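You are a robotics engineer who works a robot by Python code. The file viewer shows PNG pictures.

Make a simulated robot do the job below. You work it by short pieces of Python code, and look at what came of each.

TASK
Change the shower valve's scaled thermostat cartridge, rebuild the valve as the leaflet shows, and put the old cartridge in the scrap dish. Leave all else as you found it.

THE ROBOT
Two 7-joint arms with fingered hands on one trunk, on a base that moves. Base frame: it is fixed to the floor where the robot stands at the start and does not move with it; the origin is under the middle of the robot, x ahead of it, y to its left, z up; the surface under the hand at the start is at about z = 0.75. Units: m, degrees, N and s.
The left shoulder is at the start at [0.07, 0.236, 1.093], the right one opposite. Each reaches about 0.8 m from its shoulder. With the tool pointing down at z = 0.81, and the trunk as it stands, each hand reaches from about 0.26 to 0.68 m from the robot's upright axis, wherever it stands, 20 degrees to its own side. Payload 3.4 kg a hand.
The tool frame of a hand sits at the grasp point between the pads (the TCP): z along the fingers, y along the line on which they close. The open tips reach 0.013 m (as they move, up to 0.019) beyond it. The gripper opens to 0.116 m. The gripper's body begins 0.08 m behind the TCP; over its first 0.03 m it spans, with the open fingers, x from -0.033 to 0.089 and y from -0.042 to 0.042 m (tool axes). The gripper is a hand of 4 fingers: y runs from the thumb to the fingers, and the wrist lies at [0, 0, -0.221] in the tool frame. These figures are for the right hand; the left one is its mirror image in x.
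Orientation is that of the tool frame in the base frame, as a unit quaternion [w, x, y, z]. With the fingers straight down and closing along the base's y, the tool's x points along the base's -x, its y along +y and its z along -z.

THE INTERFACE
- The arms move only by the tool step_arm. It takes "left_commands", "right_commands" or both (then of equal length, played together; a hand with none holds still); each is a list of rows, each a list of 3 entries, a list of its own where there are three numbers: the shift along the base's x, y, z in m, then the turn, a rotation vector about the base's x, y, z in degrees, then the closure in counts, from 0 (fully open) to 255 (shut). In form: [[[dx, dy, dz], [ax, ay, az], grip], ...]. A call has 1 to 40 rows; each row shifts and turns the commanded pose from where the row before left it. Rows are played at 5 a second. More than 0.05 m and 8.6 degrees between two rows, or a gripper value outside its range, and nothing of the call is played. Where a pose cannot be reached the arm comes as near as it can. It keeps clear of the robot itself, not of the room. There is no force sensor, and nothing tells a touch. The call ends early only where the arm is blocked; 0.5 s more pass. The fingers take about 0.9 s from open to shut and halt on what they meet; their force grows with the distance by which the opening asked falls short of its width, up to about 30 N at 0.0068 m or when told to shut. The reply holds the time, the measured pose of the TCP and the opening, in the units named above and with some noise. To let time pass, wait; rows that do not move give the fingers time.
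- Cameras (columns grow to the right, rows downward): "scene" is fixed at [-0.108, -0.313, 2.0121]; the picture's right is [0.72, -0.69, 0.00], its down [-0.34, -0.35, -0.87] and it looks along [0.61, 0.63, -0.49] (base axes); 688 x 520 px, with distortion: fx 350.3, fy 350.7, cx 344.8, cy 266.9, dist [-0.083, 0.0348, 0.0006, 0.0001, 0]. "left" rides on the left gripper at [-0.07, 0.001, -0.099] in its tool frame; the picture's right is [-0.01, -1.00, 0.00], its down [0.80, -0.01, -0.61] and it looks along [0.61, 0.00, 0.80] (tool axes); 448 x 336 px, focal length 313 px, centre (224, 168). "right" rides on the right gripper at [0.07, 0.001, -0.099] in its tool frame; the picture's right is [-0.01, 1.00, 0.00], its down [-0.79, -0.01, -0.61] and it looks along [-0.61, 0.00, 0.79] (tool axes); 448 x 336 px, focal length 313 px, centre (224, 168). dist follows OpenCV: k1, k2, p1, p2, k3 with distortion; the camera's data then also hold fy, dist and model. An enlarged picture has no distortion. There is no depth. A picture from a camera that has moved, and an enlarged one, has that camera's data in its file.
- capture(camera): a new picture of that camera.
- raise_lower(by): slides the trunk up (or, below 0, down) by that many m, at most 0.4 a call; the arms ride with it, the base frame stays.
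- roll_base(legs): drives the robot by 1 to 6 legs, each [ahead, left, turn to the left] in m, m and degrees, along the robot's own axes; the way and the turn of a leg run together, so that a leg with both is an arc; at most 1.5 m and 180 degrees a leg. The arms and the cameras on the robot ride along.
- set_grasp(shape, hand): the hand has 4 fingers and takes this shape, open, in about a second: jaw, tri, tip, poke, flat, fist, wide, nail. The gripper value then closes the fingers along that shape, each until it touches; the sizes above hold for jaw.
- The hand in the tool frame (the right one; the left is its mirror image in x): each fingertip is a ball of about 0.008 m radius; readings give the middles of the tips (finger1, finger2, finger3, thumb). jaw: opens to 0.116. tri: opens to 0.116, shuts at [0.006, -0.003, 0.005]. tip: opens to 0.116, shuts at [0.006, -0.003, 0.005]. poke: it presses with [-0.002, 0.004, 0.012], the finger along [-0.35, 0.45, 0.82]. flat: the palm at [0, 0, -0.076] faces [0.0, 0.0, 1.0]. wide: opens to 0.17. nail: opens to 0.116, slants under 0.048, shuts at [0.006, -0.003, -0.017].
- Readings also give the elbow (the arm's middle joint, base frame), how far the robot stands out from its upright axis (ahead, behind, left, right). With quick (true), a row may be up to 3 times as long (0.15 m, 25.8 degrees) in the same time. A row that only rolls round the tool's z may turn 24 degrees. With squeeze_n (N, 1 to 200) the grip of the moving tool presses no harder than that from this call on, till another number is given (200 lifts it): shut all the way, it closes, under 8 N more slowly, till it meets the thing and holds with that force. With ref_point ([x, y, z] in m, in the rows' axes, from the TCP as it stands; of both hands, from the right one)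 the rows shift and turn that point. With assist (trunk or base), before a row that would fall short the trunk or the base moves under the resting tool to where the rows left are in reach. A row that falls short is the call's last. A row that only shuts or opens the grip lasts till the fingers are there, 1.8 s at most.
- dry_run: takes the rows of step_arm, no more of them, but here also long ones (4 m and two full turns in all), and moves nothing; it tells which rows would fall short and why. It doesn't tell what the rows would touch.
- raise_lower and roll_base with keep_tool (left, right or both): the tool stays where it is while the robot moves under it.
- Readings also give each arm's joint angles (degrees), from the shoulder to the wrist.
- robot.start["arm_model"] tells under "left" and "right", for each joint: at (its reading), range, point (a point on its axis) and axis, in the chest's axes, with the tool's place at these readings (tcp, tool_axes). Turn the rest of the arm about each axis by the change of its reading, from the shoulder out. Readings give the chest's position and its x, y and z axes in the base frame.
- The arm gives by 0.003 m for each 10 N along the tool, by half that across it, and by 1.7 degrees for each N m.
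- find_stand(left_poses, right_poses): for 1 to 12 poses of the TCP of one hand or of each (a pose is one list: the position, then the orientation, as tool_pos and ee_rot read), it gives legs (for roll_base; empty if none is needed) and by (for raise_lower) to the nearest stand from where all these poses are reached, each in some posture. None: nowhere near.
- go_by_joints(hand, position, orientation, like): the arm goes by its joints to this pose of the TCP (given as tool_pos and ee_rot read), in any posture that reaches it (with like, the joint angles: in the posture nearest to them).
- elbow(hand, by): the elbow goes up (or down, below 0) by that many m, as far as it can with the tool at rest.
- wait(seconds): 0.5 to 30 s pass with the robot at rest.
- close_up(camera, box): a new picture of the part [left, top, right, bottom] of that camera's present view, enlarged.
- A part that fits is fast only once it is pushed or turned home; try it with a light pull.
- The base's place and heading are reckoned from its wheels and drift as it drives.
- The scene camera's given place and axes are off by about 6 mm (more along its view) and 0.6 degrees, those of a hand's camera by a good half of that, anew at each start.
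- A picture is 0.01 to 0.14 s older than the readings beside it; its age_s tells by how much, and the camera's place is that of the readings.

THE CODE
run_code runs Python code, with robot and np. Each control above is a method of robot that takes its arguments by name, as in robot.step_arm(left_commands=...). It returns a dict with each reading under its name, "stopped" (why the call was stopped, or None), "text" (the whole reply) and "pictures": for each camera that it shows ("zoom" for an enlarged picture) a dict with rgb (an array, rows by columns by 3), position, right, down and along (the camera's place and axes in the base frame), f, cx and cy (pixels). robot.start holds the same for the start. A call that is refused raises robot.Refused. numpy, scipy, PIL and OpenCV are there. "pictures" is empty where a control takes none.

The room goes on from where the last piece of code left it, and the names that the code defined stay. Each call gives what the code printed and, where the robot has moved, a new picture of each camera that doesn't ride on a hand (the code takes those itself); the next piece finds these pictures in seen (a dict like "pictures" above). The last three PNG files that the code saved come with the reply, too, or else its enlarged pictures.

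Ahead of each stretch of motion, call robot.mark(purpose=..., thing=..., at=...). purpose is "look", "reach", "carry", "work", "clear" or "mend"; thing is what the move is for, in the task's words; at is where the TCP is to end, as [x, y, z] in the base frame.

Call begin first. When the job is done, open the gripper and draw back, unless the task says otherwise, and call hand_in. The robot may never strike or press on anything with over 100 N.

Request:
begin()

```text
The code runs in /workdir/runs/start0.
clock: 0.0
left_tool_pos: [0.3216, 0.4702, 0.9282]
left_ee_rot: [-0.001, 0.0, 1.0, 0.0]
left_gripper_width: 0.116
left_shape: jaw
left_fingertips: [[-0.0189, 0.0653, 0.0048], [0.0186, 0.066, 0.0045], [0.0194, -0.0655, 0.0052], [-0.0193, -0.0662, 0.0044]]
left_joint angles: [36.5, 118.9, -40.6, 118.4, -69.8, 79.0, -81.8]
left_elbow: [0.018, 0.4832, 1.1966]
right_tool_pos: [0.4827, 0.0231, 0.9849]
right_ee_rot: [-0.001, 0.0, 1.0, -0.001]
right_gripper_width: 0.1161
right_shape: jaw
right_fingertips: [[0.0195, 0.0661, 0.0048], [-0.0189, 0.065, 0.0048], [-0.019, -0.0665, 0.0049], [0.0193, -0.0664, 0.0051]]
right_joint angles: [100.8, 7.2, -83.4, 72.9, -82.0, 100.5, 157.1]
right_elbow: [0.3395, -0.2411, 1.1487]
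trunk travel left (down, up): [-0.6, 0.34]
robot x, y, heading: [-0.0017, -0.0045, -0.0]
stands out: [0.53, 0.263, 0.553, 0.305]
chest position: [0.0033, 0.0019, 1.0923]
chest axes: [[1.0, 0.0, -0.0022], [0.0, 1.0, -0.0017], [0.0022, 0.0017, 1.0]]
at 0 s; pictures: scene
```

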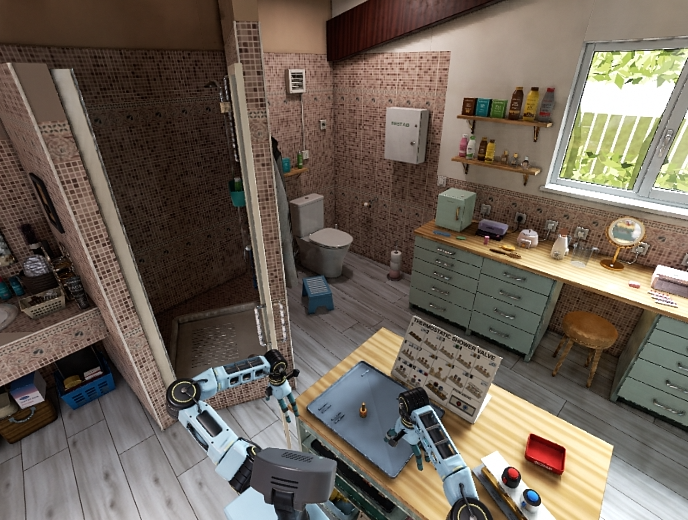

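```python
from PIL import Image
import cv2, json
def save(p,name,scale=1):
    im=Image.fromarray(p['rgb'].astype(np.uint8))
    if scale!=1: im=im.resize((int(im.width*scale),int(im.height*scale)),Image.LANCZOS)
    im.save(name)
r=robot.close_up(camera='scene',box=[385,305,510,430]); print(r['text']); z1=r['pictures']['zoom']; save(z1,'a.png')
r=robot.close_up(camera='scene',box=[460,420,590,520]); z2=r['pictures']['zoom']; save(z2,'b.png')
r=robot.close_up(camera='scene',box=[295,350,445,490]); z3=r['pictures']['zoom']; save(z3,'c.png')
print({k:v for k,v in z1.items() if k!='rgb'}, z1['rgb'].shape)
print(robot.start.keys())
```

```text
3.98 times; it has an f, cx and cy of its own
{'position': array([-0.108 , -0.313 ,  2.0121]), 'right': array([ 0.7199, -0.6941,  0.    ]), 'down': array([-0.3376, -0.3501, -0.8738]), 'along': array([ 0.6064,  0.629 , -0.4863]), 'f': 1392.6, 'cx': -74.8, 'cy': -151.6, 'age_s': 0.117} (516, 688, 3)
dict_keys(['stopped', 'text', 'clock', 'left_tool_pos', 'left_ee_rot', 'left_gripper_width', 'left_shape', 'left_fingertips', 'left_joint angles', 'left_elbow', 'right_tool_pos', 'right_ee_rot', 'right_gripper_width', 'right_shape', 'right_fingertips', 'right_joint angles', 'right_elbow', 'trunk travel left (down, up)', 'robot x, y, heading', 'stands out', 'chest position', 'chest axes', 'pictures', 'arm_model'])
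at 0 s; pictures: a.png, b.png, c.png
```

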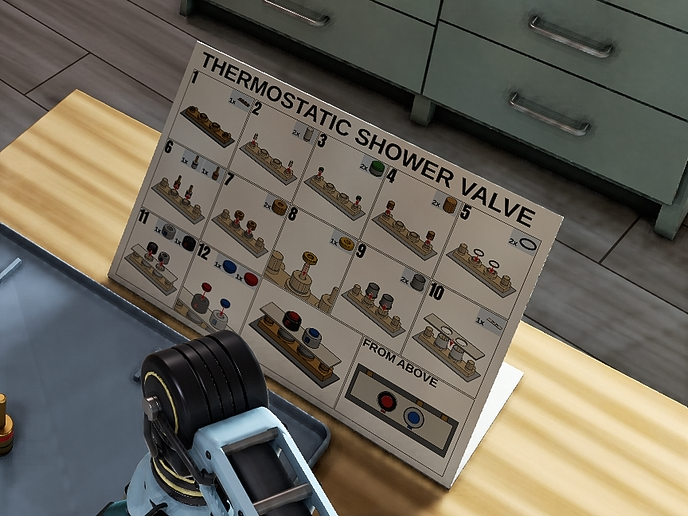

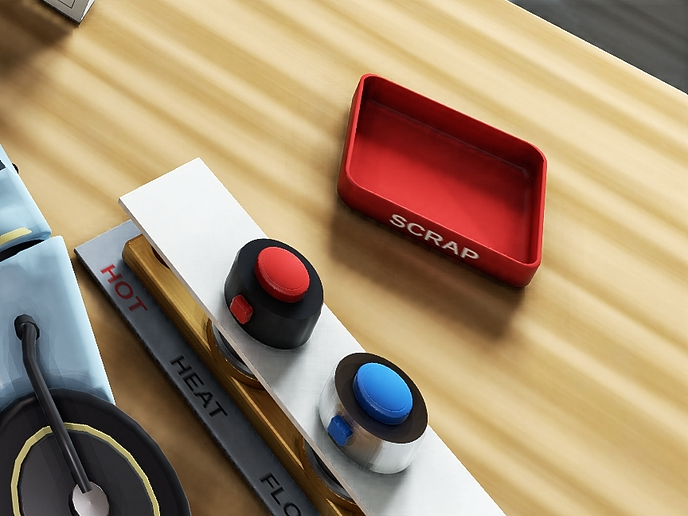

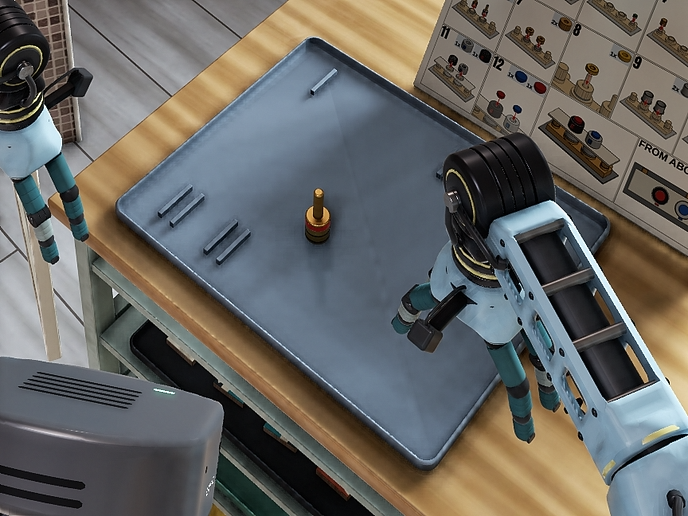

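```python
def zoom(cam,box,name,scale=1):
    r=robot.close_up(camera=cam,box=box); z=r['pictures']['zoom']; save(z,name,scale); return z
zoom('scene',[398,312,458,357],'a.png',1.6)
zoom('scene',[440,330,500,375],'b.png',1.6)
zoom('scene',[390,345,450,390],'c.png',1.6)
print(robot.start['arm_model'])
```

```text
{'left': {'at': [36.52, 118.94, -40.6, 118.43, -69.84, 78.97, -81.8], 'range': [[-66.0, 170.0], [-23.0, 147.0], [-147.0, 147.0], [2.0, 144.0], [-164.0, 164.0], [-115.0, 115.0], [-172.0, 172.0]], 'point': [[0.0676, 0.1674, 0.0005], [0.0676, 0.2343, 0.0006], [0.0439, 0.306, 0.0326], [0.0159, 0.4825, 0.1071], [0.116, 0.4953, 0.0986], [0.3166, 0.4665, 0.0597], [0.3168, 0.4666, 0.0047]], 'axis': [[0.0, -1.0, -0.0017], [0.8024, -0.001, 0.5968], [0.2888, -0.8745, -0.3897], [-0.1255, 0.3689, -0.9209], [-0.9721, 0.1395, 0.1884], [0.1426, 0.9898, 0.0028], [-0.0033, -0.0024, 1.0]], 'slides': [False, False, False, False, False, False, False], 'tcp': [0.3173, 0.467, -0.1617], 'tool_axes': [[-1.0, 0.0, -0.0033], [0.0, 1.0, 0.0024], [0.0033, 0.0024, -1.0]]}, 'right': {'at': [100.77, 7.15, -83.43, 72.89, -82.01, 100.55, 157.09], 'range': [[-66.0, 170.0], [-23.0, 147.0], [-147.0, 147.0], [2.0, 144.0], [-164.0, 164.0], [-115.0, 115.0], [-172.0, 172.0]], 'point': [[0.0676, -0.171, 0.0], [0.0676, -0.2379, -0.0002], [0.1476, -0.2482, 0.0152], [0.337, -0.2438, 0.055], [0.3999, -0.1676, 0.0771], [0.4788, 0.0192, 0.1156], [0.479, 0.0193, 0.0606]], 'axis': [[0.0, -1.0, -0.0017], [0.1891, 0.0016, -0.982], [0.9743, -0.1248, 0.1874], [-0.2018, -0.1152, 0.9726], [0.3821, 0.9051, 0.1865], [-0.9211, 0.3893, -0.0021], [0.0033, 0.0024, -1.0]], 'slides': [False, False, False, False, False, False, False], 'tcp': [0.4795, 0.0197, -0.1058], 'tool_axes': [[-1.0, 0.0, -0.0033], [0.0, 1.0, 0.0024], [0.0033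, 0.0024, -1.0]]}}
at 0 s; pictures: a.png, b.png, c.png
```

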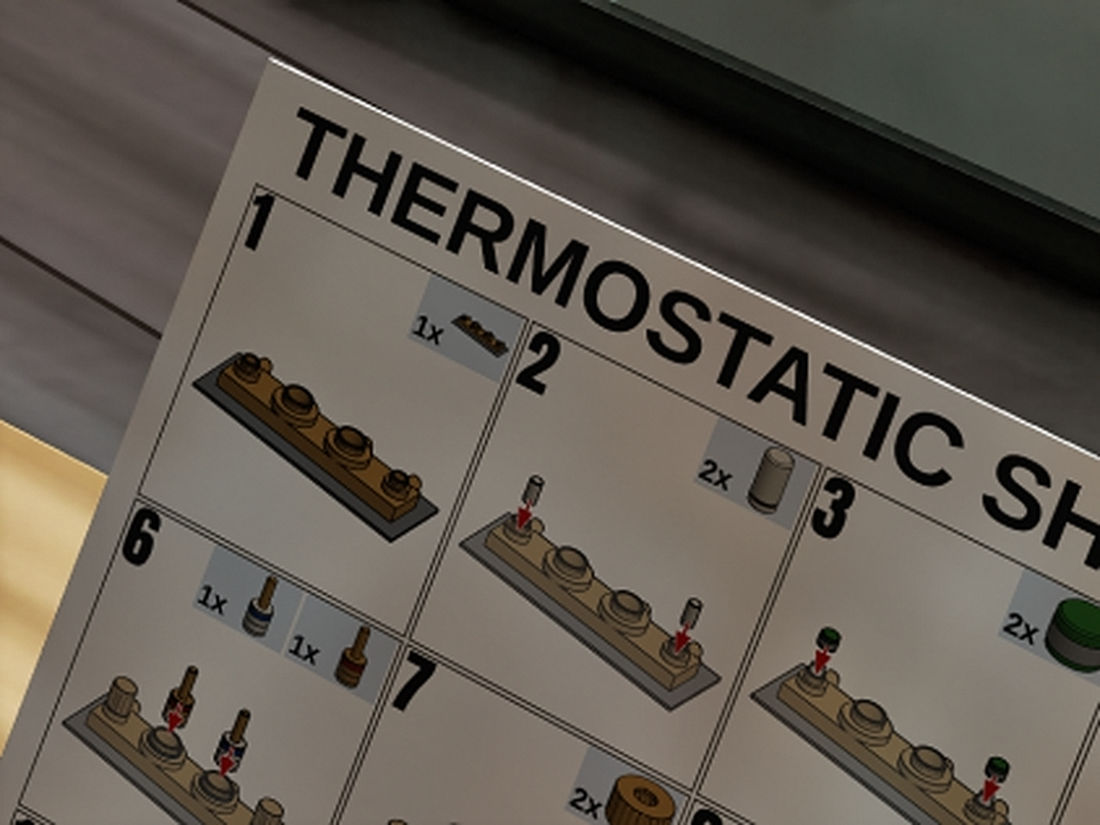

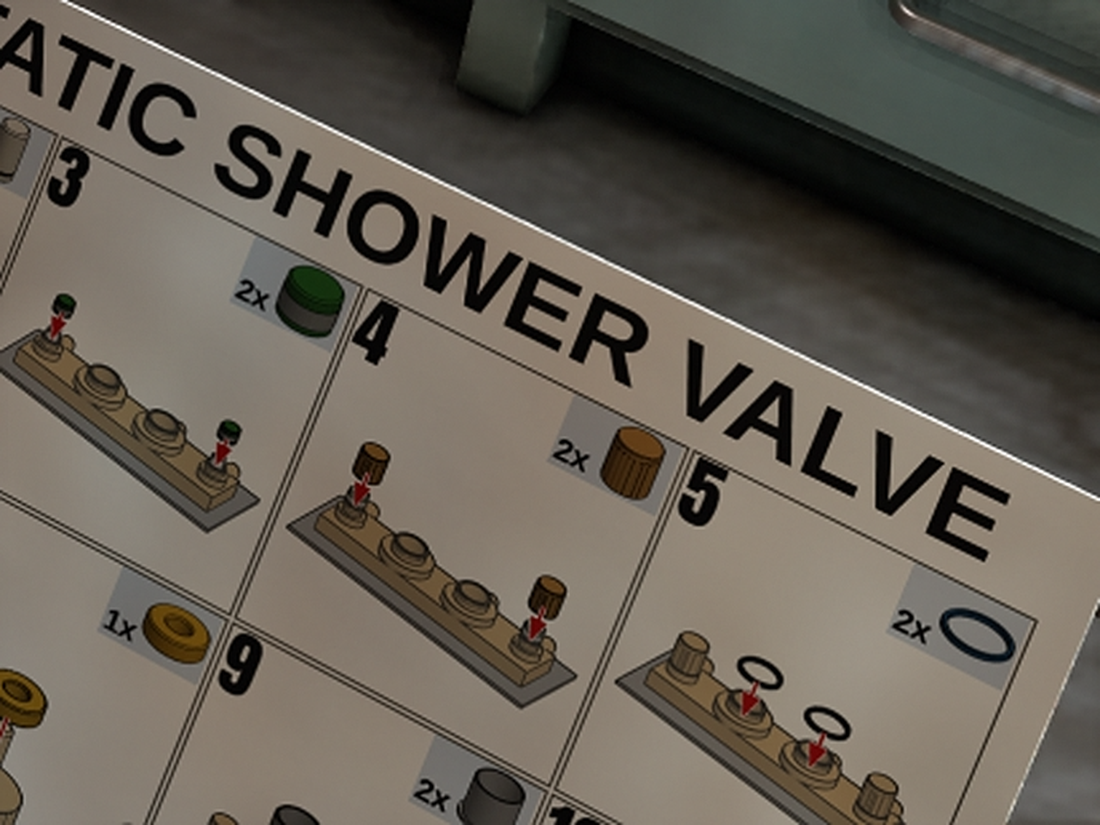

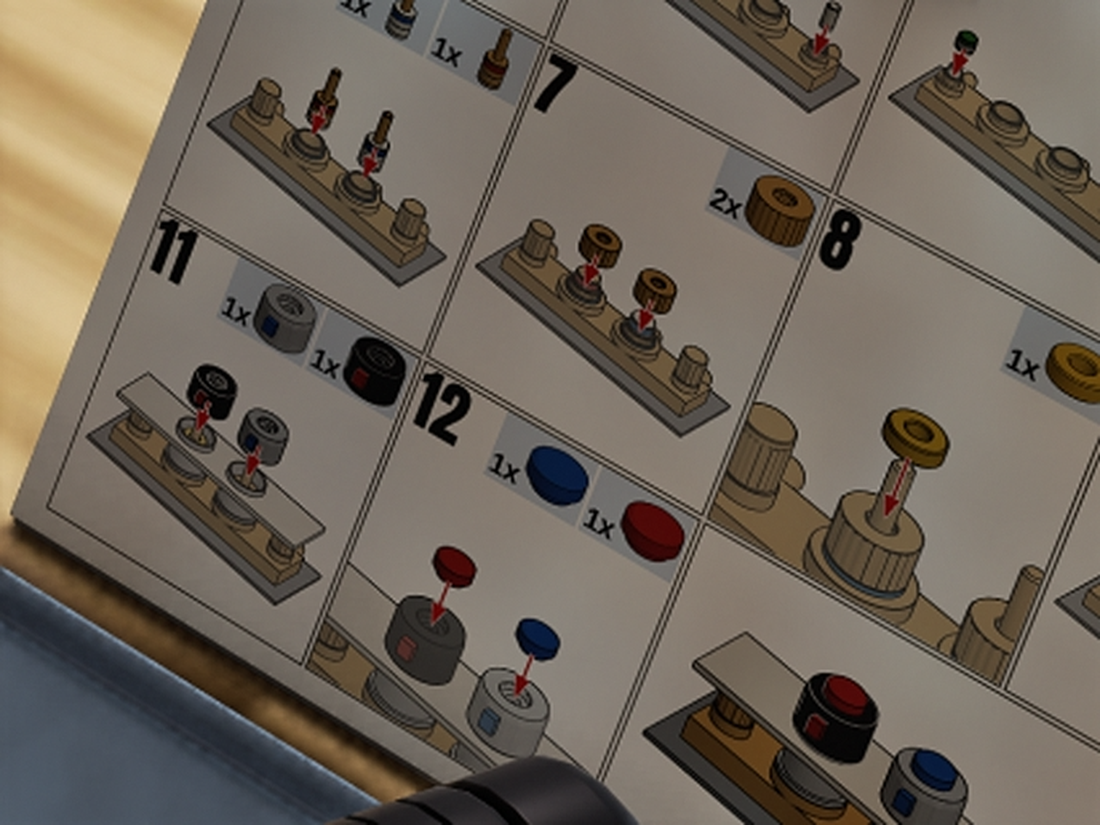

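```python
zoom('scene',[425,365,500,421],'a.png',1.6)
r=robot.capture(camera='right'); pr=r['pictures']['right']; save(pr,'b.png',2)
r=robot.capture(camera='left'); pl=r['pictures']['left']; save(pl,'c.png',2)
print({k:v for k,v in pr.items() if k!='rgb'})
print({k:v for k,v in pl.items() if k!='rgb'})
```

```text
{'position': array([0.413 , 0.0233, 1.0859]), 'right': array([ 0.0085,  1.    , -0.0023]), 'down': array([ 0.7956, -0.0053,  0.6059]), 'along': array([ 0.6058, -0.0069, -0.7956]), 'f': 313.2, 'cx': 224.0, 'cy': 168.0, 'age_s': 0.117}
{'position': array([0.3922, 0.4719, 1.0275]), 'right': array([ 0.0086, -1.    ,  0.0012]), 'down': array([-0.7948, -0.0062,  0.6068]), 'along': array([-0.6068, -0.0061, -0.7948]), 'f': 313.2, 'cx': 224.0, 'cy': 168.0, 'age_s': 0.104}
at 0 s; pictures: a.png, b.png, c.png
```

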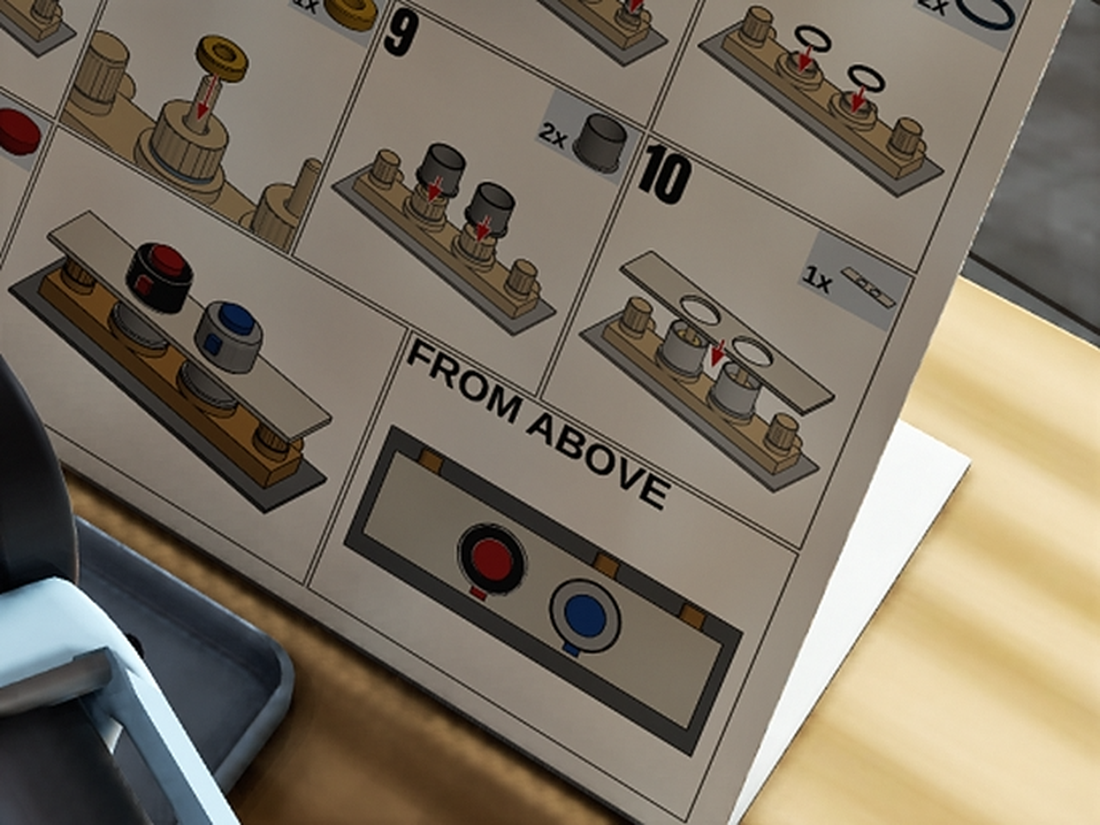

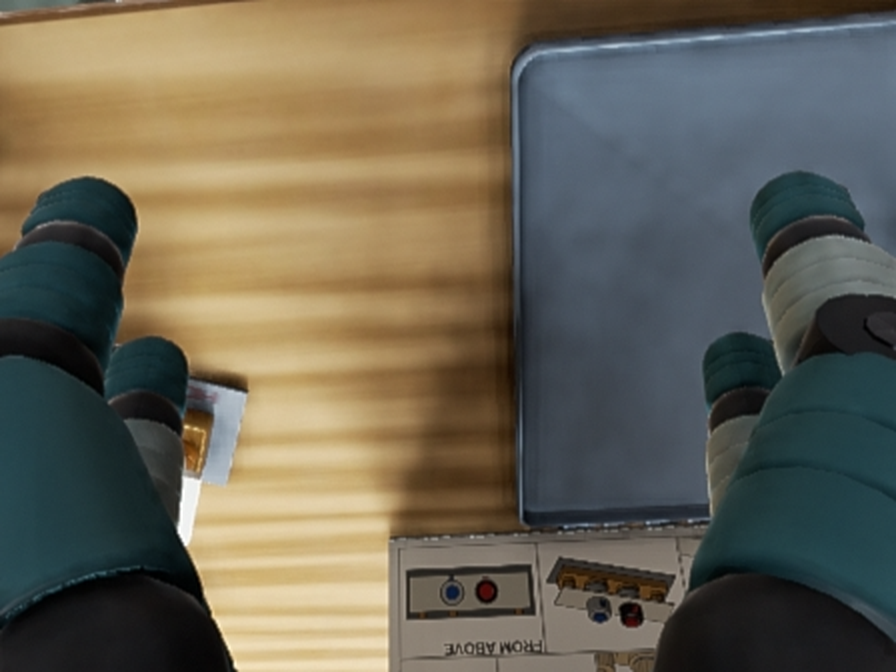

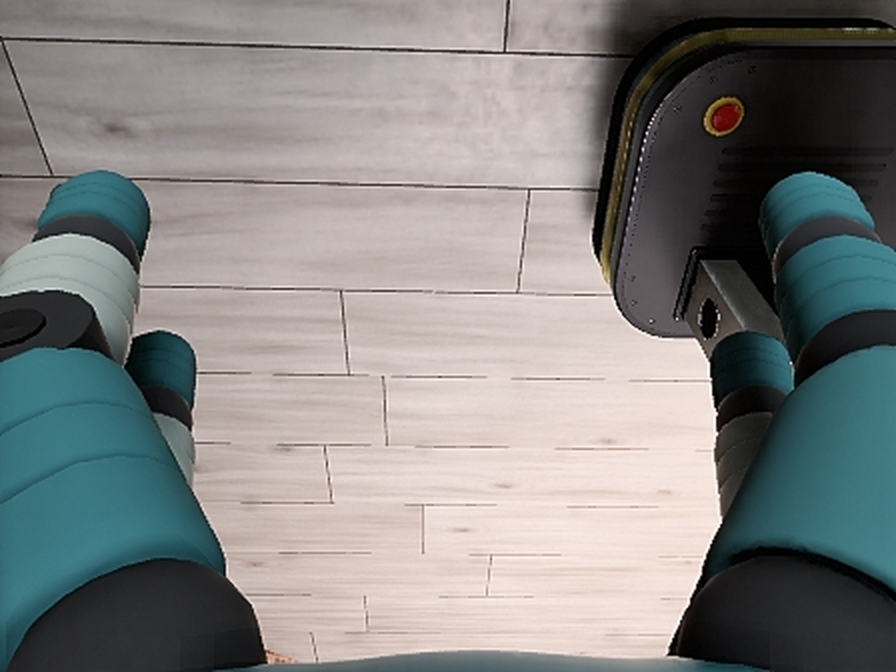

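```python
from scipy.spatial.transform import Rotation as Rot
def ray(p,u,v):
    x=(u-p['cx'])/p['f']; y=(v-p['cy'])/p.get('fy',p['f'])
    if p.get('dist') is not None:
        K=np.array([[p['f'],0,p['cx']],[0,p.get('fy',p['f']),p['cy']],[0,0,1.]])
        x,y=cv2.undistortPoints(np.array([[[u,v]]],float),K,np.array(p['dist'],float))[0,0]
    d=np.array(p['along'])+x*np.array(p['right'])+y*np.array(p['down'])
    return np.array(p['position'],float),d/np.linalg.norm(d)
def onz(p,u,v,z):
    o,d=ray(p,u,v); return o+d*(z-o[2])/d[2]
def proj(p,X):
    X=np.array(X,float)-np.array(p['position']); 
    zc=X@np.array(p['along'])
    return np.stack([p['cx']+p['f']*(X@np.array(p['right']))/zc, p['cy']+p['f']*(X@np.array(p['down']))/zc],-1)
def tri(*obs):
    A=np.zeros((3,3)); b=np.zeros(3)
    for p,u,v in obs:
        o,d=ray(p,u,v); M=np.eye(3)-np.outer(d,d); A+=M; b+=M@o
    X=np.linalg.solve(A,b)
    return X,[float(np.linalg.norm(np.cross(X-ray(p,u,v)[0],ray(p,u,v)[1]))) for p,u,v in obs]
np.set_printoptions(precision=4,suppress=True)
za=zoom('scene',[470,445,570,520],'a.png',1.6)
zb=zoom('scene',[340,385,390,425],'b.png',1.6)
zc=zoom('scene',[310,355,430,445],'c.png',1.6)
for n,(u,v) in dict(trayNL=(118,207),trayFL=(312,38),trayFR=(610,225),trayNR=(428,468),cart=(317,236),tabNL=(48,178),tabFL=(290,0)).items():
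    print(n,onz(z3,u,v,0.75))
for n,(u,v) in dict(scrap1=(340,195),scrap2=(527,287),baseNL=(75,250)).items():
    print(n,onz(z2,u,v,0.75))
for zz in (0.82,0.85,0.87):
    print(zz,onz(z2,283,270,zz),onz(z2,384,390,zz))
print(onz(pr,247/2,390/2,0.755),onz(pr,230/2,484/2,0.755),onz(pr,515/2,50/2,0.76),onz(pr,520/2,525/2,0.76),onz(pr,390/2,538/2,0.75))
```

```text
trayNL [0.478  0.5306 0.75  ]
trayFL [0.8552 0.5636 0.75  ]
trayFR [0.8872 0.1004 0.75  ]
trayNR [0.5072 0.0721 0.75  ]
cart [0.6228 0.334  0.75  ]
tabNL [0.442  0.6252 0.75  ]
tabFL [0.8882 0.6399 0.75  ]
scrap1 [ 0.9232 -0.2339  0.75  ]
scrap2 [ 0.9513 -0.3577  0.75  ]
baseNL [ 0.7355 -0.1118  0.75  ]
0.82 [ 0.7814 -0.2318  0.82  ] [ 0.7508 -0.3111  0.82  ]
0.85 [ 0.759  -0.2338  0.85  ] [ 0.7292 -0.3111  0.85  ]
0.87 [ 0.7441 -0.2352  0.87  ] [ 0.7148 -0.3111  0.87  ]
[ 0.7123 -0.123   0.755 ] [ 0.8146 -0.1576  0.755 ] [0.487  0.0544 0.76  ] [0.8632 0.0799 0.76  ] [ 0.8953 -0.0334  0.75  ]
at 0 s; pictures: a.png, b.png, c.png
```

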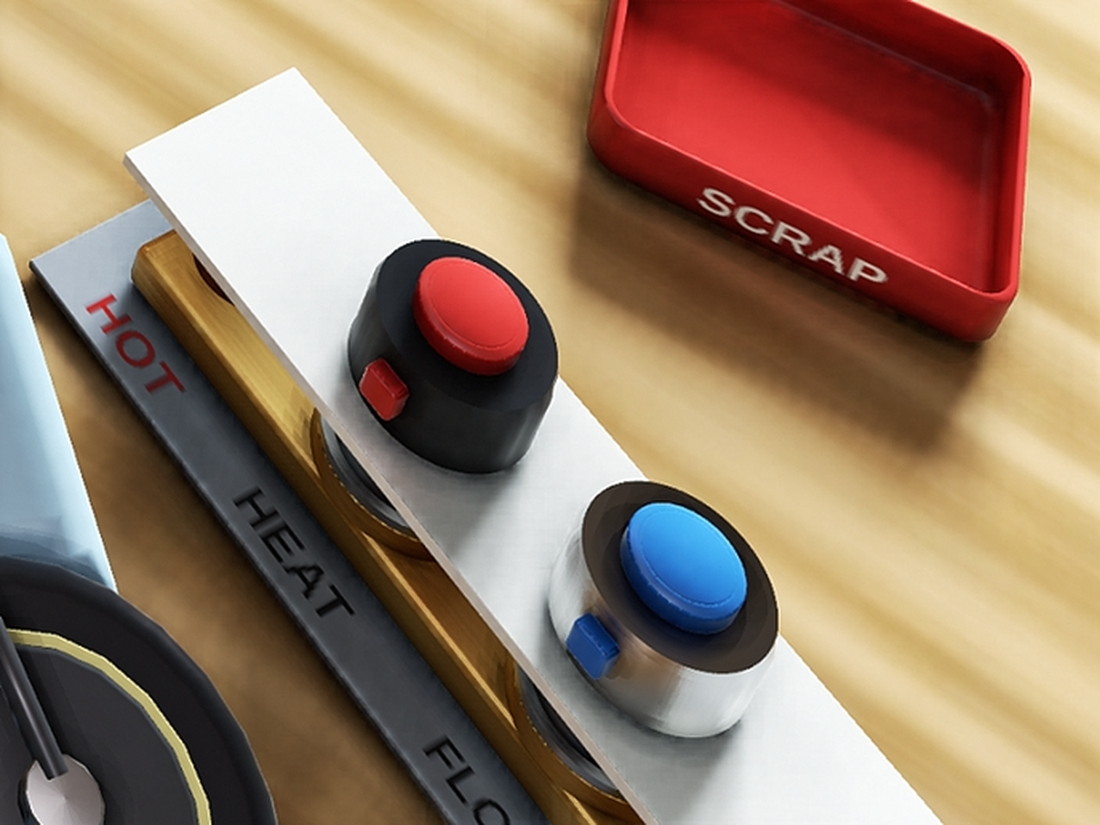

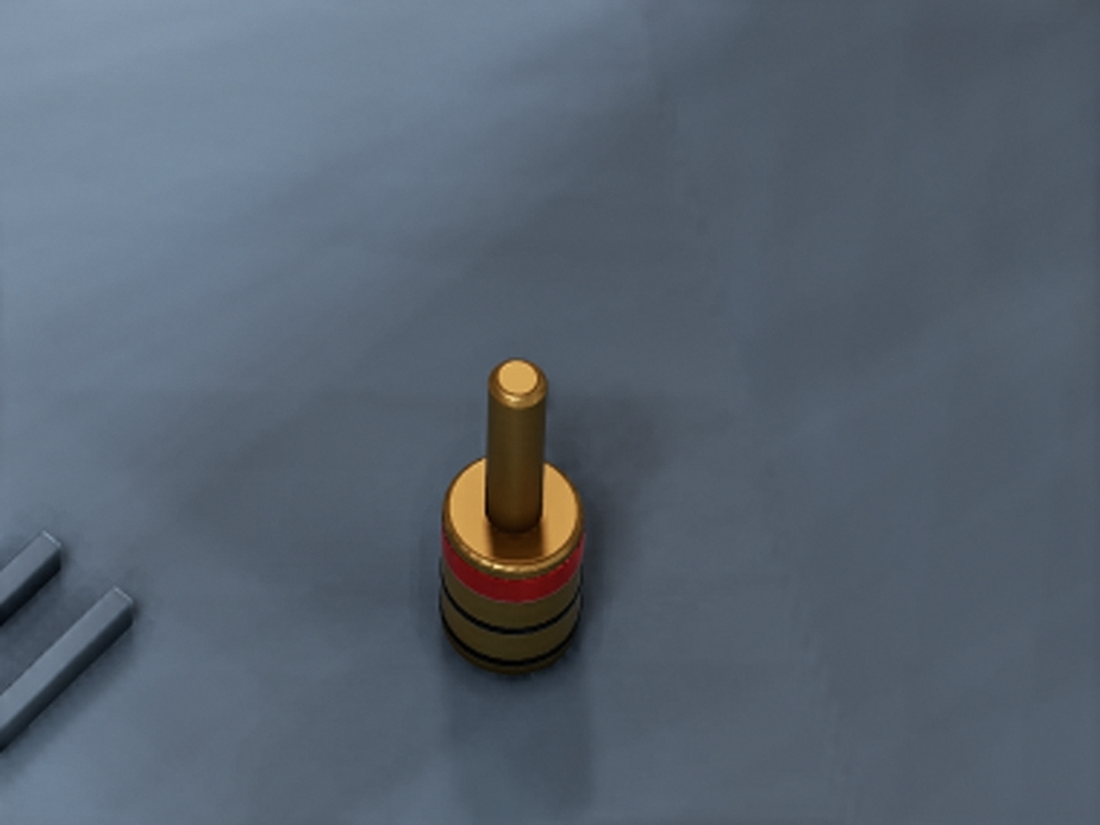

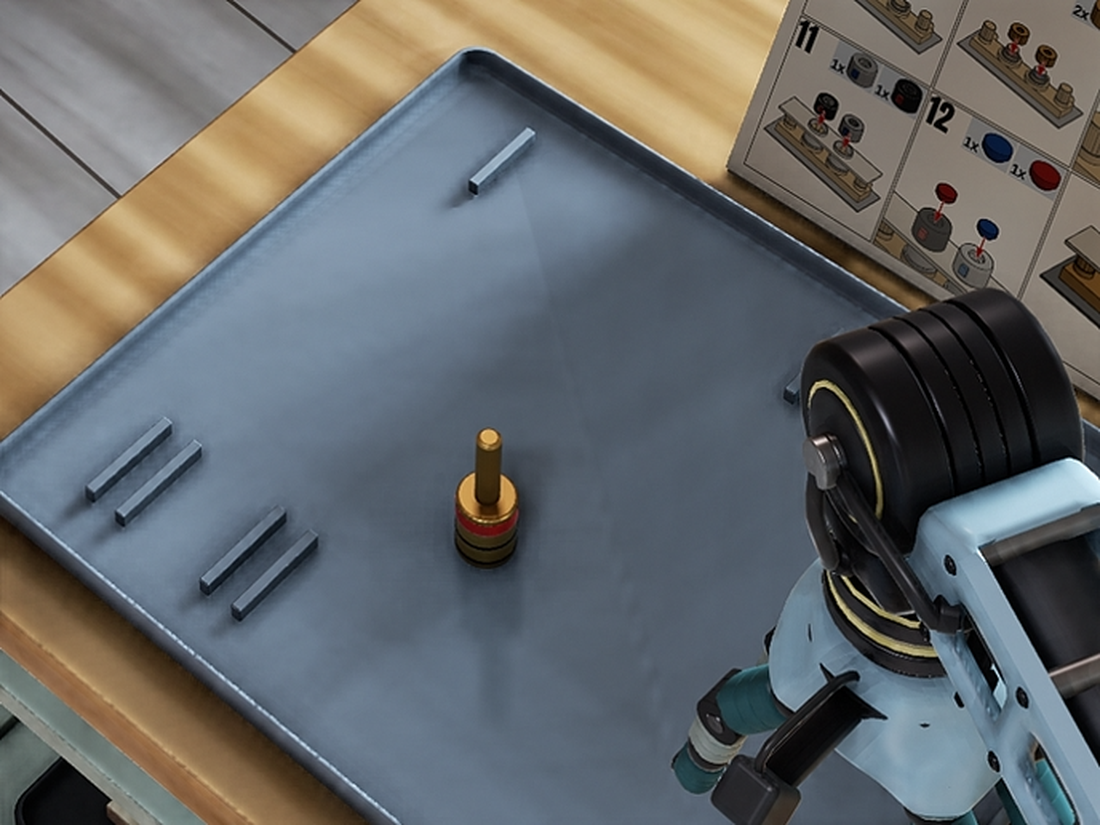

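```python
zd=zoom('scene',[280,380,420,520],'a.png',1.5)
r=robot.capture(camera='scene'); ps=r['pictures']['scene']; save(ps,'b.png',2)
print({k:v for k,v in ps.items() if k!='rgb'})
ze=zoom('right',[0,0,448,100],'c.png',2)
print(ze['rgb'].shape,{k:v for k,v in ze.items() if k!='rgb'})
print('edge',onz(pr,0,12,0.75),onz(pr,110,2,0.75))
for u,v in [(297,400),(383,327),(613,447),(600,519),(400,497),(303,420)]: print((u,v),onz(ps,u,v,0.75))
```

```text
{'position': array([-0.108 , -0.313 ,  2.0121]), 'right': array([ 0.7199, -0.6941,  0.    ]), 'down': array([-0.3376, -0.3501, -0.8738]), 'along': array([ 0.6064,  0.629 , -0.4863]), 'f': 350.3, 'cx': 344.8, 'cy': 266.9, 'fy': 350.7, 'dist': array([-0.083 ,  0.0348,  0.0006,  0.0001,  0.    ]), 'model': 'radial', 'age_s': 0.117}
(336, 448, 3) {'position': array([0.413 , 0.0233, 1.0859]), 'right': array([ 0.0085,  1.    , -0.0023]), 'down': array([ 0.7956, -0.0053,  0.6059]), 'along': array([ 0.6058, -0.0069, -0.7956]), 'f': 313.2, 'cx': 224.0, 'cy': 168.0, 'age_s': 0.117}
edge [ 0.4754 -0.1972  0.75  ] [ 0.4675 -0.0875  0.75  ]
(297, 400) [0.4712 0.5935 0.75  ]
(383, 327) [1.1355 0.6644 0.75  ]
(613, 447) [ 1.2153 -0.4668  0.75  ]
(600, 519) [ 0.8863 -0.4964  0.75  ]
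(400, 497) [0.4715 0.0139 0.75  ]
(303, 420) [0.4258 0.493  0.75  ]
at 0 s; pictures: a.png, b.png, c.png
```

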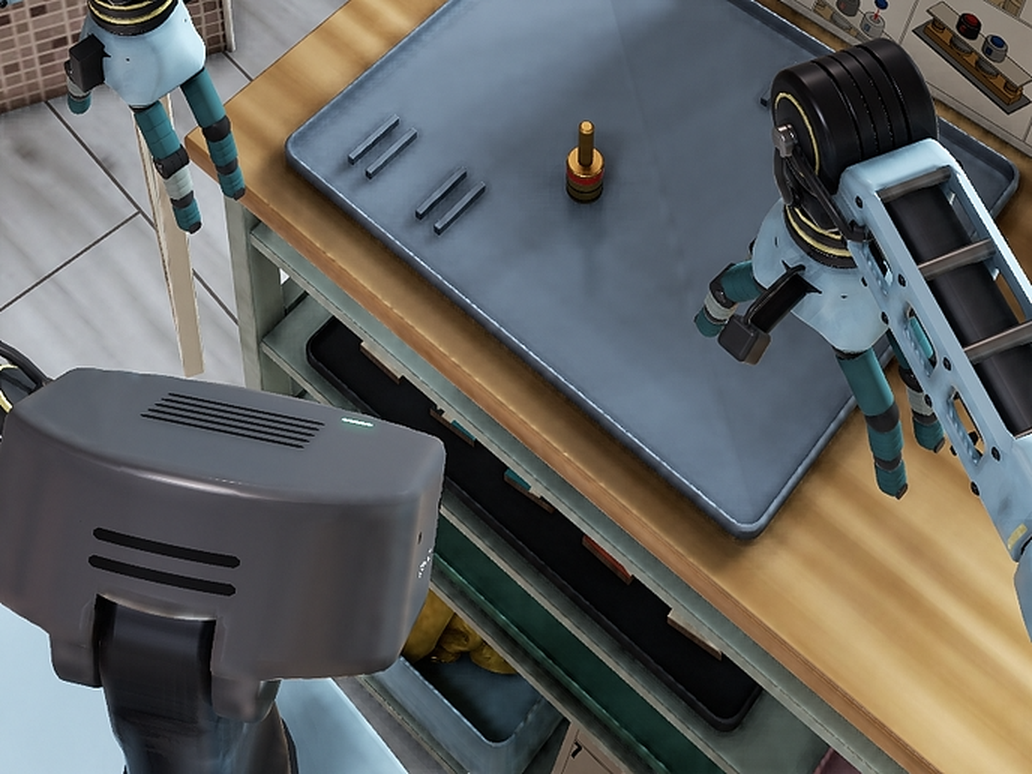

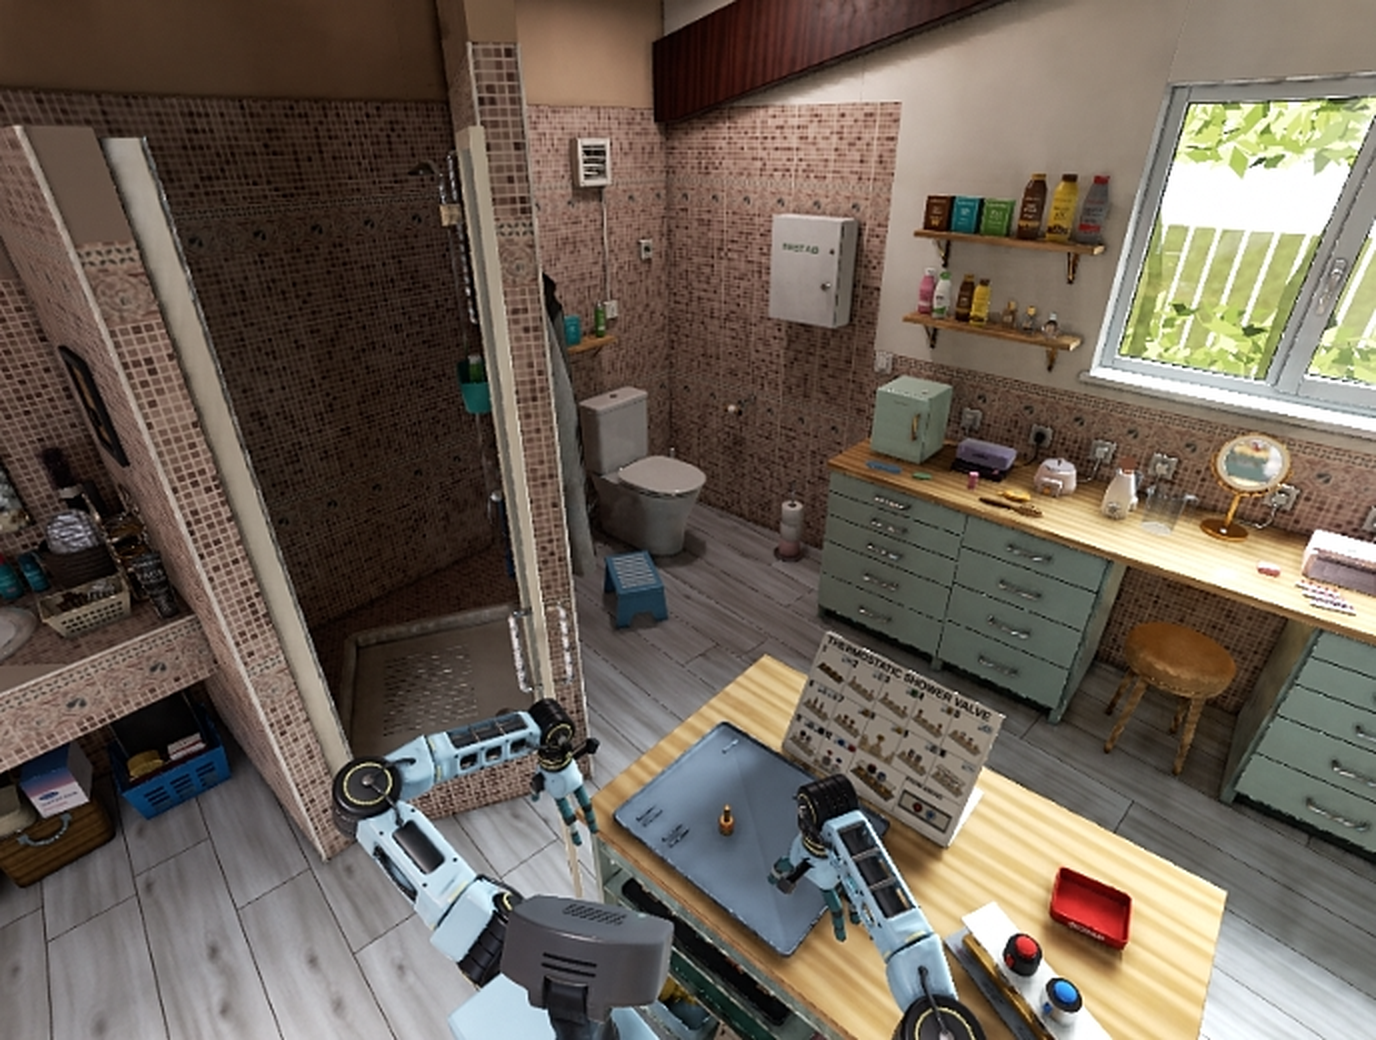

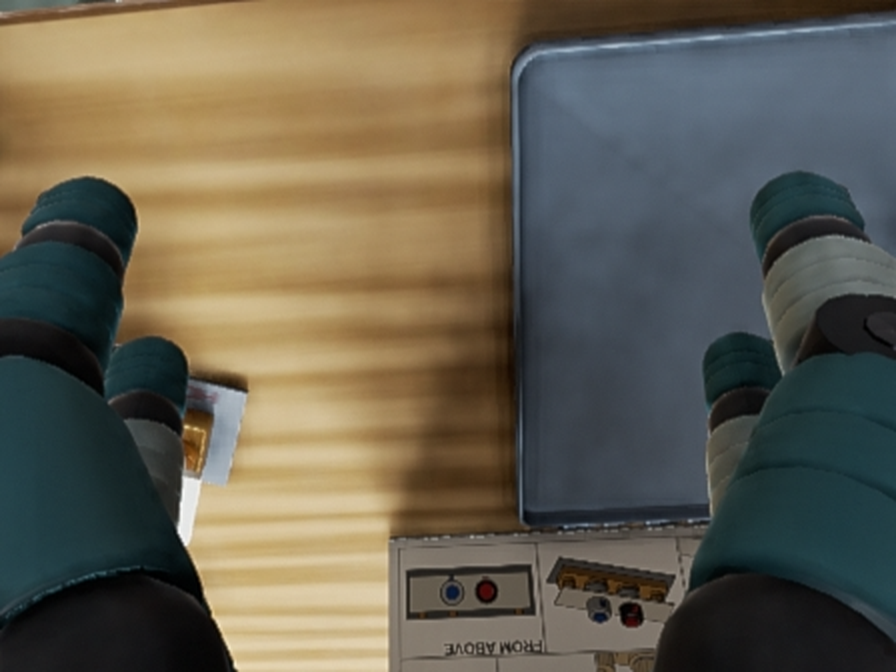

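```python
print('door end',onz(ps,290.5,447,0.02),onz(ps,290.5,447,0.1))
for n,(u,v) in dict(r1a=(88,487),r1b=(168,421),r2a=(118,512),r2b=(198,444),r3a=(203,581),r3b=(283,510),r4a=(236,605),r4b=(315,534),p1a=(473,180),p1b=(531,130),p2a=(788,388)).items():
    print(n,onz(zc,u/1.6,v/1.6,0.762))
AM=robot.start['arm_model']['right']
J0=np.array(AM['at']); JP=np.array(AM['point']); JA=np.array(AM['axis']); JA/=np.linalg.norm(JA,axis=1)[:,None]; JR=np.array(AM['range'])
T0p=np.array(AM['tcp']); T0R=np.array(AM['tool_axes']).T
def fk(q):
    R=np.eye(3); t=np.zeros(3); pts=[];axs=[]
    for i in range(7):
        pts.append(R@JP[i]+t); axs.append(R@JA[i])
        Ri=Rot.from_rotvec(JA[i]*np.radians(q[i]-J0[i])).as_matrix()
        t=R@(JP[i]-Ri@JP[i])+t; R=R@Ri
    return R@T0p+t,R@T0R,np.array(pts),np.array(axs)
def ik(p,Rt,q0,it=80):
    q=np.array(q0,float)
    for k in range(it):
        pp,RR,pts,axs=fk(q)
        e=np.r_[p-pp,0.3*Rot.from_matrix(Rt@RR.T).as_rotvec()]
        if np.linalg.norm(e)<3e-4: return q,True
        J=np.vstack([np.cross(axs,pp-pts).T,0.3*axs.T])
        dq=J.T@np.linalg.solve(J@J.T+1e-4*np.eye(6),e)
        dq*=min(1,0.3/np.abs(dq).max())
        q=np.clip(q+np.degrees(dq),JR[:,0]+3,JR[:,1]-3)
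    return q,False
def Rdown(yaw):  # yaw 0 = start orientation (camera toward -x)
    return Rot.from_euler('z',yaw,degrees=True).as_matrix()@np.diag([-1.,1,-1])
pts=dict(heat=([.745,-.24,.80],-110),flow=([.715,-.32,.85],-110),new=([.61,.32,.79],-40),capA=([.53,.45,.77],0),capB=([.535,.36,.77],0),plate=([.80,.36,.77],-86))
for th,bx,by in [(0,.17,0),(45,.11,.12),(60,.115,.08),(75,.14,.0),(90,.175,-.05)]:
    Rb=Rot.from_euler('z',th,degrees=True).as_matrix(); c=np.array([bx,by,1.092])
    sh=c+Rb@np.array([.0676,-.238,0]); print(th,'shoulder',sh)
    for n,(p,yaw) in pts.items():
        q,ok=ik(Rb.T@(np.array(p)-c),Rb.T@Rdown(yaw),J0)
        print('  ',n,ok,np.round(q),round(np.linalg.norm((np.array(p)-sh)[:2]),3),np.round(c+Rb@fk(q)[2][3],2))
```

```text
door end [0.557  0.8582 0.02  ] [0.5303 0.8111 0.1   ]
r1a [0.5038 0.4832 0.762 ]
r1b [0.5567 0.4853 0.762 ]
r2a [0.505  0.4625 0.762 ]
r2b [0.5582 0.465  0.762 ]
r3a [0.5088 0.4065 0.762 ]
r3b [0.5621 0.4089 0.762 ]
r4a [0.5113 0.3865 0.762 ]
r4b [0.5639 0.3888 0.762 ]
p1a [0.7771 0.4891 0.762 ]
p1b [0.8258 0.492  0.762 ]
p2a [0.7909 0.2869 0.762 ]
0 shoulder [ 0.2376 -0.238   1.092 ]
   heat False [  60.   29.  -50.   67. -124.  100.  169.] 0.507 [ 0.46 -0.35  0.98]
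   flow False [  94.   51. -100.   78.  -86.   84.  169.] 0.484 [ 0.43 -0.43  1.1 ]
   new False [ 77. -20. -94.   5. -95.  84. 169.] 0.671 [ 0.48 -0.12  1.03]
   capA False [  65.  -20.  -96.    5. -100.   81.  138.] 0.748 [ 0.46 -0.12  0.98]
   capB False [  71.  -20.  -90.   21. -108.   86.  164.] 0.668 [ 0.47 -0.12  1.01]
   plate False [ 79. -20. -96.   5. -92.  81. 165.] 0.821 [ 0.48 -0.12  1.04]
45 shoulder [ 0.3261 -0.0005  1.092 ]
   heat False [  93.  115. -104.   77.  -89.   79.  169.] 0.483 [ 0.45 -0.25  1.08]
   flow False [ 167.  128. -100.   71. -157.  112.  169.] 0.503 [ 0.47 -0.18  0.95]
   new False [  29.    4.   -9.   97. -161.  112.  169.] 0.428 [0.45 0.1  0.87]
   capA False [  45.   -0.  -34.   71. -155.  109.  169.] 0.494 [0.46 0.16 0.92]
   capB False [  33.   14.  -32.   96. -150.  112.  169.] 0.417 [0.48 0.08 0.88]
   plate False [ 80.  11. -95.  13. -84.  78. 169.] 0.595 [0.54 0.17 1.04]
60 shoulder [0.3549 0.0195 1.092 ]
   heat False [ 165.  142.  -88.   82. -161.  112.  169.] 0.469 [ 0.49 -0.12  0.9 ]
   flow False [ 144.  138.  -75.   74. -152.  112.  169.] 0.495 [ 0.48 -0.18  0.95]
   new False [  51.   62.  -57.  104. -107.   92.  169.] 0.394 [0.62 0.02 1.01]
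   capA False [  37.    7.  -20.   81. -161.  112.  169.] 0.465 [0.47 0.17 0.89]
   capB False [  23.   19.  -16.  105. -153.  112.  169.] 0.385 [0.49 0.09 0.86]
   plate False [  87.   37. -118.   32.  -65.   73.  169.] 0.56 [0.6  0.15 1.07]
75 shoulder [0.3874 0.0037 1.092 ]
   heat False [  49.  144. -116.   93.  -47.   46. -164.] 0.433 [ 0.52 -0.2   1.22]
   flow False [ 127.  144.  -67.   97. -126.  112. -169.] 0.461 [ 0.52 -0.21  0.98]
   new False [ 70.  76. -82. 106. -98.  81. 169.] 0.387 [0.66 0.02 1.06]
   capA False [  36.   12.  -10.   80. -161.  112.  169.] 0.469 [0.49 0.17 0.89]
   capB False [  21.   30.  -13.  105. -144.  112.  169.] 0.386 [0.54 0.08 0.88]
   plate False [  98.   52. -137.   45.  -55.   67.  169.] 0.545 [0.63 0.13 1.1 ]
90 shoulder [0.413  0.0176 1.092 ]
   heat False [  45.  144. -133.   99.  -32.   38. -169.] 0.42 [ 0.59 -0.15  1.22]
   flow False [ 130.  144.  -27.  116.  -97.  112. -160.] 0.453 [ 0.58 -0.16  0.97]
   new False [  86.   92. -100.  112.  -95.   76.  169.] 0.361 [0.69 0.03 1.08]
   capA False [  49.   56.  -52.   87. -112.   92.  169.] 0.448 [0.63 0.16 0.99]
   capB False [  62.   78.  -78.  110. -101.   78.  169.] 0.363 [0.67 0.1  1.06]
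   plate False [  92.   79. -114.   61.  -79.   71.  169.] 0.517 [0.68 0.1  1.08]
at 0 s; pictures: none, as the robot has not moved
```

```python
def swivel_best(p,Rt,qinit):
    out=[]
    rng=np.random.default_rng(0)
    for k in range(12):
        q0=np.clip(np.array(qinit)+rng.normal(0,25,7)*(k>0),JR[:,0]+5,JR[:,1]-5)
        q,ok=ik(p,Rt,q0)
        if ok:
            m=np.min(np.minimum(q-JR[:,0],JR[:,1]-q)); out.append((m,q))
    return max(out,key=lambda a:a[0]) if out else (None,None)
pts=dict(heat=([.745,-.24,.80],70),flow=([.715,-.32,.85],70),new=([.61,.32,.79],70),capA=([.52,.46,.77],94),capB=([.525,.385,.77],94),plate=([.795,.375,.77],94))
for th,bx,by in [(45,.115,.13),(60,.125,.08),(75,.15,.03),(90,.18,-.03)]:
    Rb=Rot.from_euler('z',th,degrees=True).as_matrix(); c=np.array([bx,by,1.05])
    sh=c+Rb@np.array([.0676,-.238,0]); print(th,'shoulder',sh)
    for n,(p,yaw) in pts.items():
        m,q=swivel_best(Rb.T@(np.array(p)-c),Rb.T@Rdown(yaw),[90,60,-90,70,-80,90,60])
        print('  ',n,round(np.linalg.norm((np.array(p)-sh)[:2]),3),*( (round(m),np.round(q),np.round(c+Rb@fk(q)[2][3],2)) if m is not None else ('no',)))
def quat(R):
    x,y,z,w=Rot.from_matrix(R).as_quat(); return [w,x,y,z]
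print(robot.find_stand(right_poses=[list(p)+quat(Rdown(y)) for p,y in pts.values()])['text'])
```

```text
45 shoulder [0.3311 0.0095 1.05  ]
   heat 0.483 30 [ 78. 117. -91.  78. -83.  80.  26.] [ 0.44 -0.24  1.07]
   flow 0.506 24 [ 83. 123. -85.  70. -86.  91.  12.] [ 0.42 -0.25  1.07]
   new 0.417 37 [  98.   48. -107.   99.  -86.   78.  115.] [0.61 0.02 1.07]
   capA 0.488 39 [  94.   16. -107.   75.  -82.   76.   99.] [0.56 0.17 1.06]
   capB 0.423 39 [  97.   32. -108.   97.  -86.   75.  104.] [0.59 0.1  1.07]
   plate 0.591 no
60 shoulder [0.3649 0.0195 1.05  ]
   heat 0.46 8 [ 79. 139. -96.  86. -81.  78.  26.] [ 0.45 -0.24  1.08]
   flow 0.488 5 [ 112.  142.  -78.   77. -114.  110.    8.] [ 0.44 -0.24  0.98]
   new 0.388 35 [  99.   65. -107.  107.  -89.   80.  121.] [0.64 0.02 1.06]
   capA 0.467 38 [  96.   32. -109.   83.  -83.   75.  106.] [0.59 0.17 1.06]
   capB 0.399 38 [  97.   47. -109.  103.  -89.   76.  111.] [0.63 0.11 1.06]
   plate 0.558 37 [  91.   41. -110.   41.  -75.   78.   54.] [0.61 0.14 1.05]
75 shoulder [0.3974 0.0337 1.05  ]
   heat 0.442 no
   flow 0.475 no
   new 0.357 29 [ 84.  83. -91. 115. -93.  84. 127.] [0.67 0.02 1.04]
   capA 0.444 38 [  96.   48. -109.   91.  -86.   76.  113.] [0.63 0.18 1.06]
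   capB 0.374 34 [  97.   63. -109.  110.  -91.   77.  118.] [0.66 0.12 1.06]
   plate 0.524 37 [  93.   65. -107.   61.  -82.   78.   65.] [0.66 0.11 1.05]
90 shoulder [0.418  0.0376 1.05  ]
   heat 0.429 no
   flow 0.465 no
   new 0.341 25 [ 82.  98. -90. 119. -93.  83. 131.] [0.69 0.03 1.05]
   capA 0.435 38 [  96.   62. -109.   93.  -88.   77.  117.] [0.65 0.19 1.06]
   capB 0.364 31 [ 86.  77. -96. 113. -95.  81. 122.] [0.68 0.13 1.04]
   plate 0.506 36 [  97.   84. -109.   69.  -85.   79.   70.] [0.69 0.1  1.05]
legs: [[0.15, 0.075, 0.0], [0.0, 0.0, 60.0]]
by: -0.1
at 0 s; pictures: scene
```

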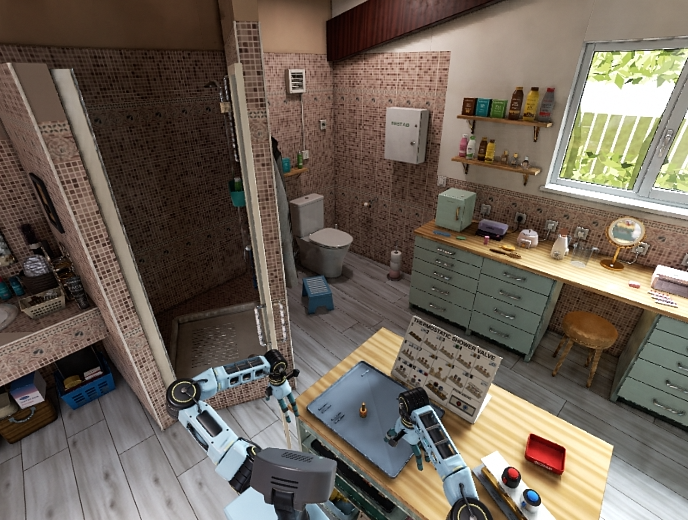

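```python
robot.mark(purpose='reach',thing='shower valve',at=[0.40,0.49,0.985])
r=robot.roll_base(legs=[[0,0,52],[0.153,-0.033,0]]); print(r['text']); last=r
P={}
def cap(name,cam='right',scale=2,fn='a.png'):
    r=robot.capture(camera=cam); p=r['pictures'][cam]; P[name]=p
    if fn: save(p,fn,scale)
    return p
p=cap('s1')
```

```text
clock: 4.2
left_tool_pos: [-0.0467, 0.6437, 0.9286]
left_ee_rot: [-0.001, -0.434, 0.901, -0.002]
left_gripper_width: 0.116
left_shape: jaw
left_fingertips: [[-0.0189, 0.0653, 0.0048], [0.0186, 0.066, 0.0045], [0.0194, -0.0655, 0.0052], [-0.0193, -0.0662, 0.0044]]
left_joint angles: [36.4, 118.8, -40.5, 118.3, -69.8, 79.1, -81.8]
left_elbow: [-0.246, 0.4157, 1.1993]
right_tool_pos: [0.4043, 0.4908, 0.9851]
right_ee_rot: [-0.001, -0.434, 0.901, -0.002]
right_gripper_width: 0.1161
right_shape: jaw
right_fingertips: [[0.0195, 0.0661, 0.0048], [-0.0189, 0.065, 0.0048], [-0.019, -0.0665, 0.0049], [0.0193, -0.0664, 0.0051]]
right_joint angles: [100.8, 7.0, -83.5, 72.6, -82.0, 100.6, 157.0]
right_elbow: [0.5213, 0.2116, 1.1461]
trunk travel left (down, up): [-0.6, 0.34]
robot x, y, heading: [0.1207, 0.0993, 51.5]
stands out: [0.533, 0.263, 0.553, 0.305]
chest position: [0.1212, 0.1013, 1.0931]
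chest axes: [[0.6236, 0.7818, -0.0034], [-0.7818, 0.6236, -0.0016], [0.0008, 0.0037, 1.0]]
at 4 s; pictures: scene, a.png
```

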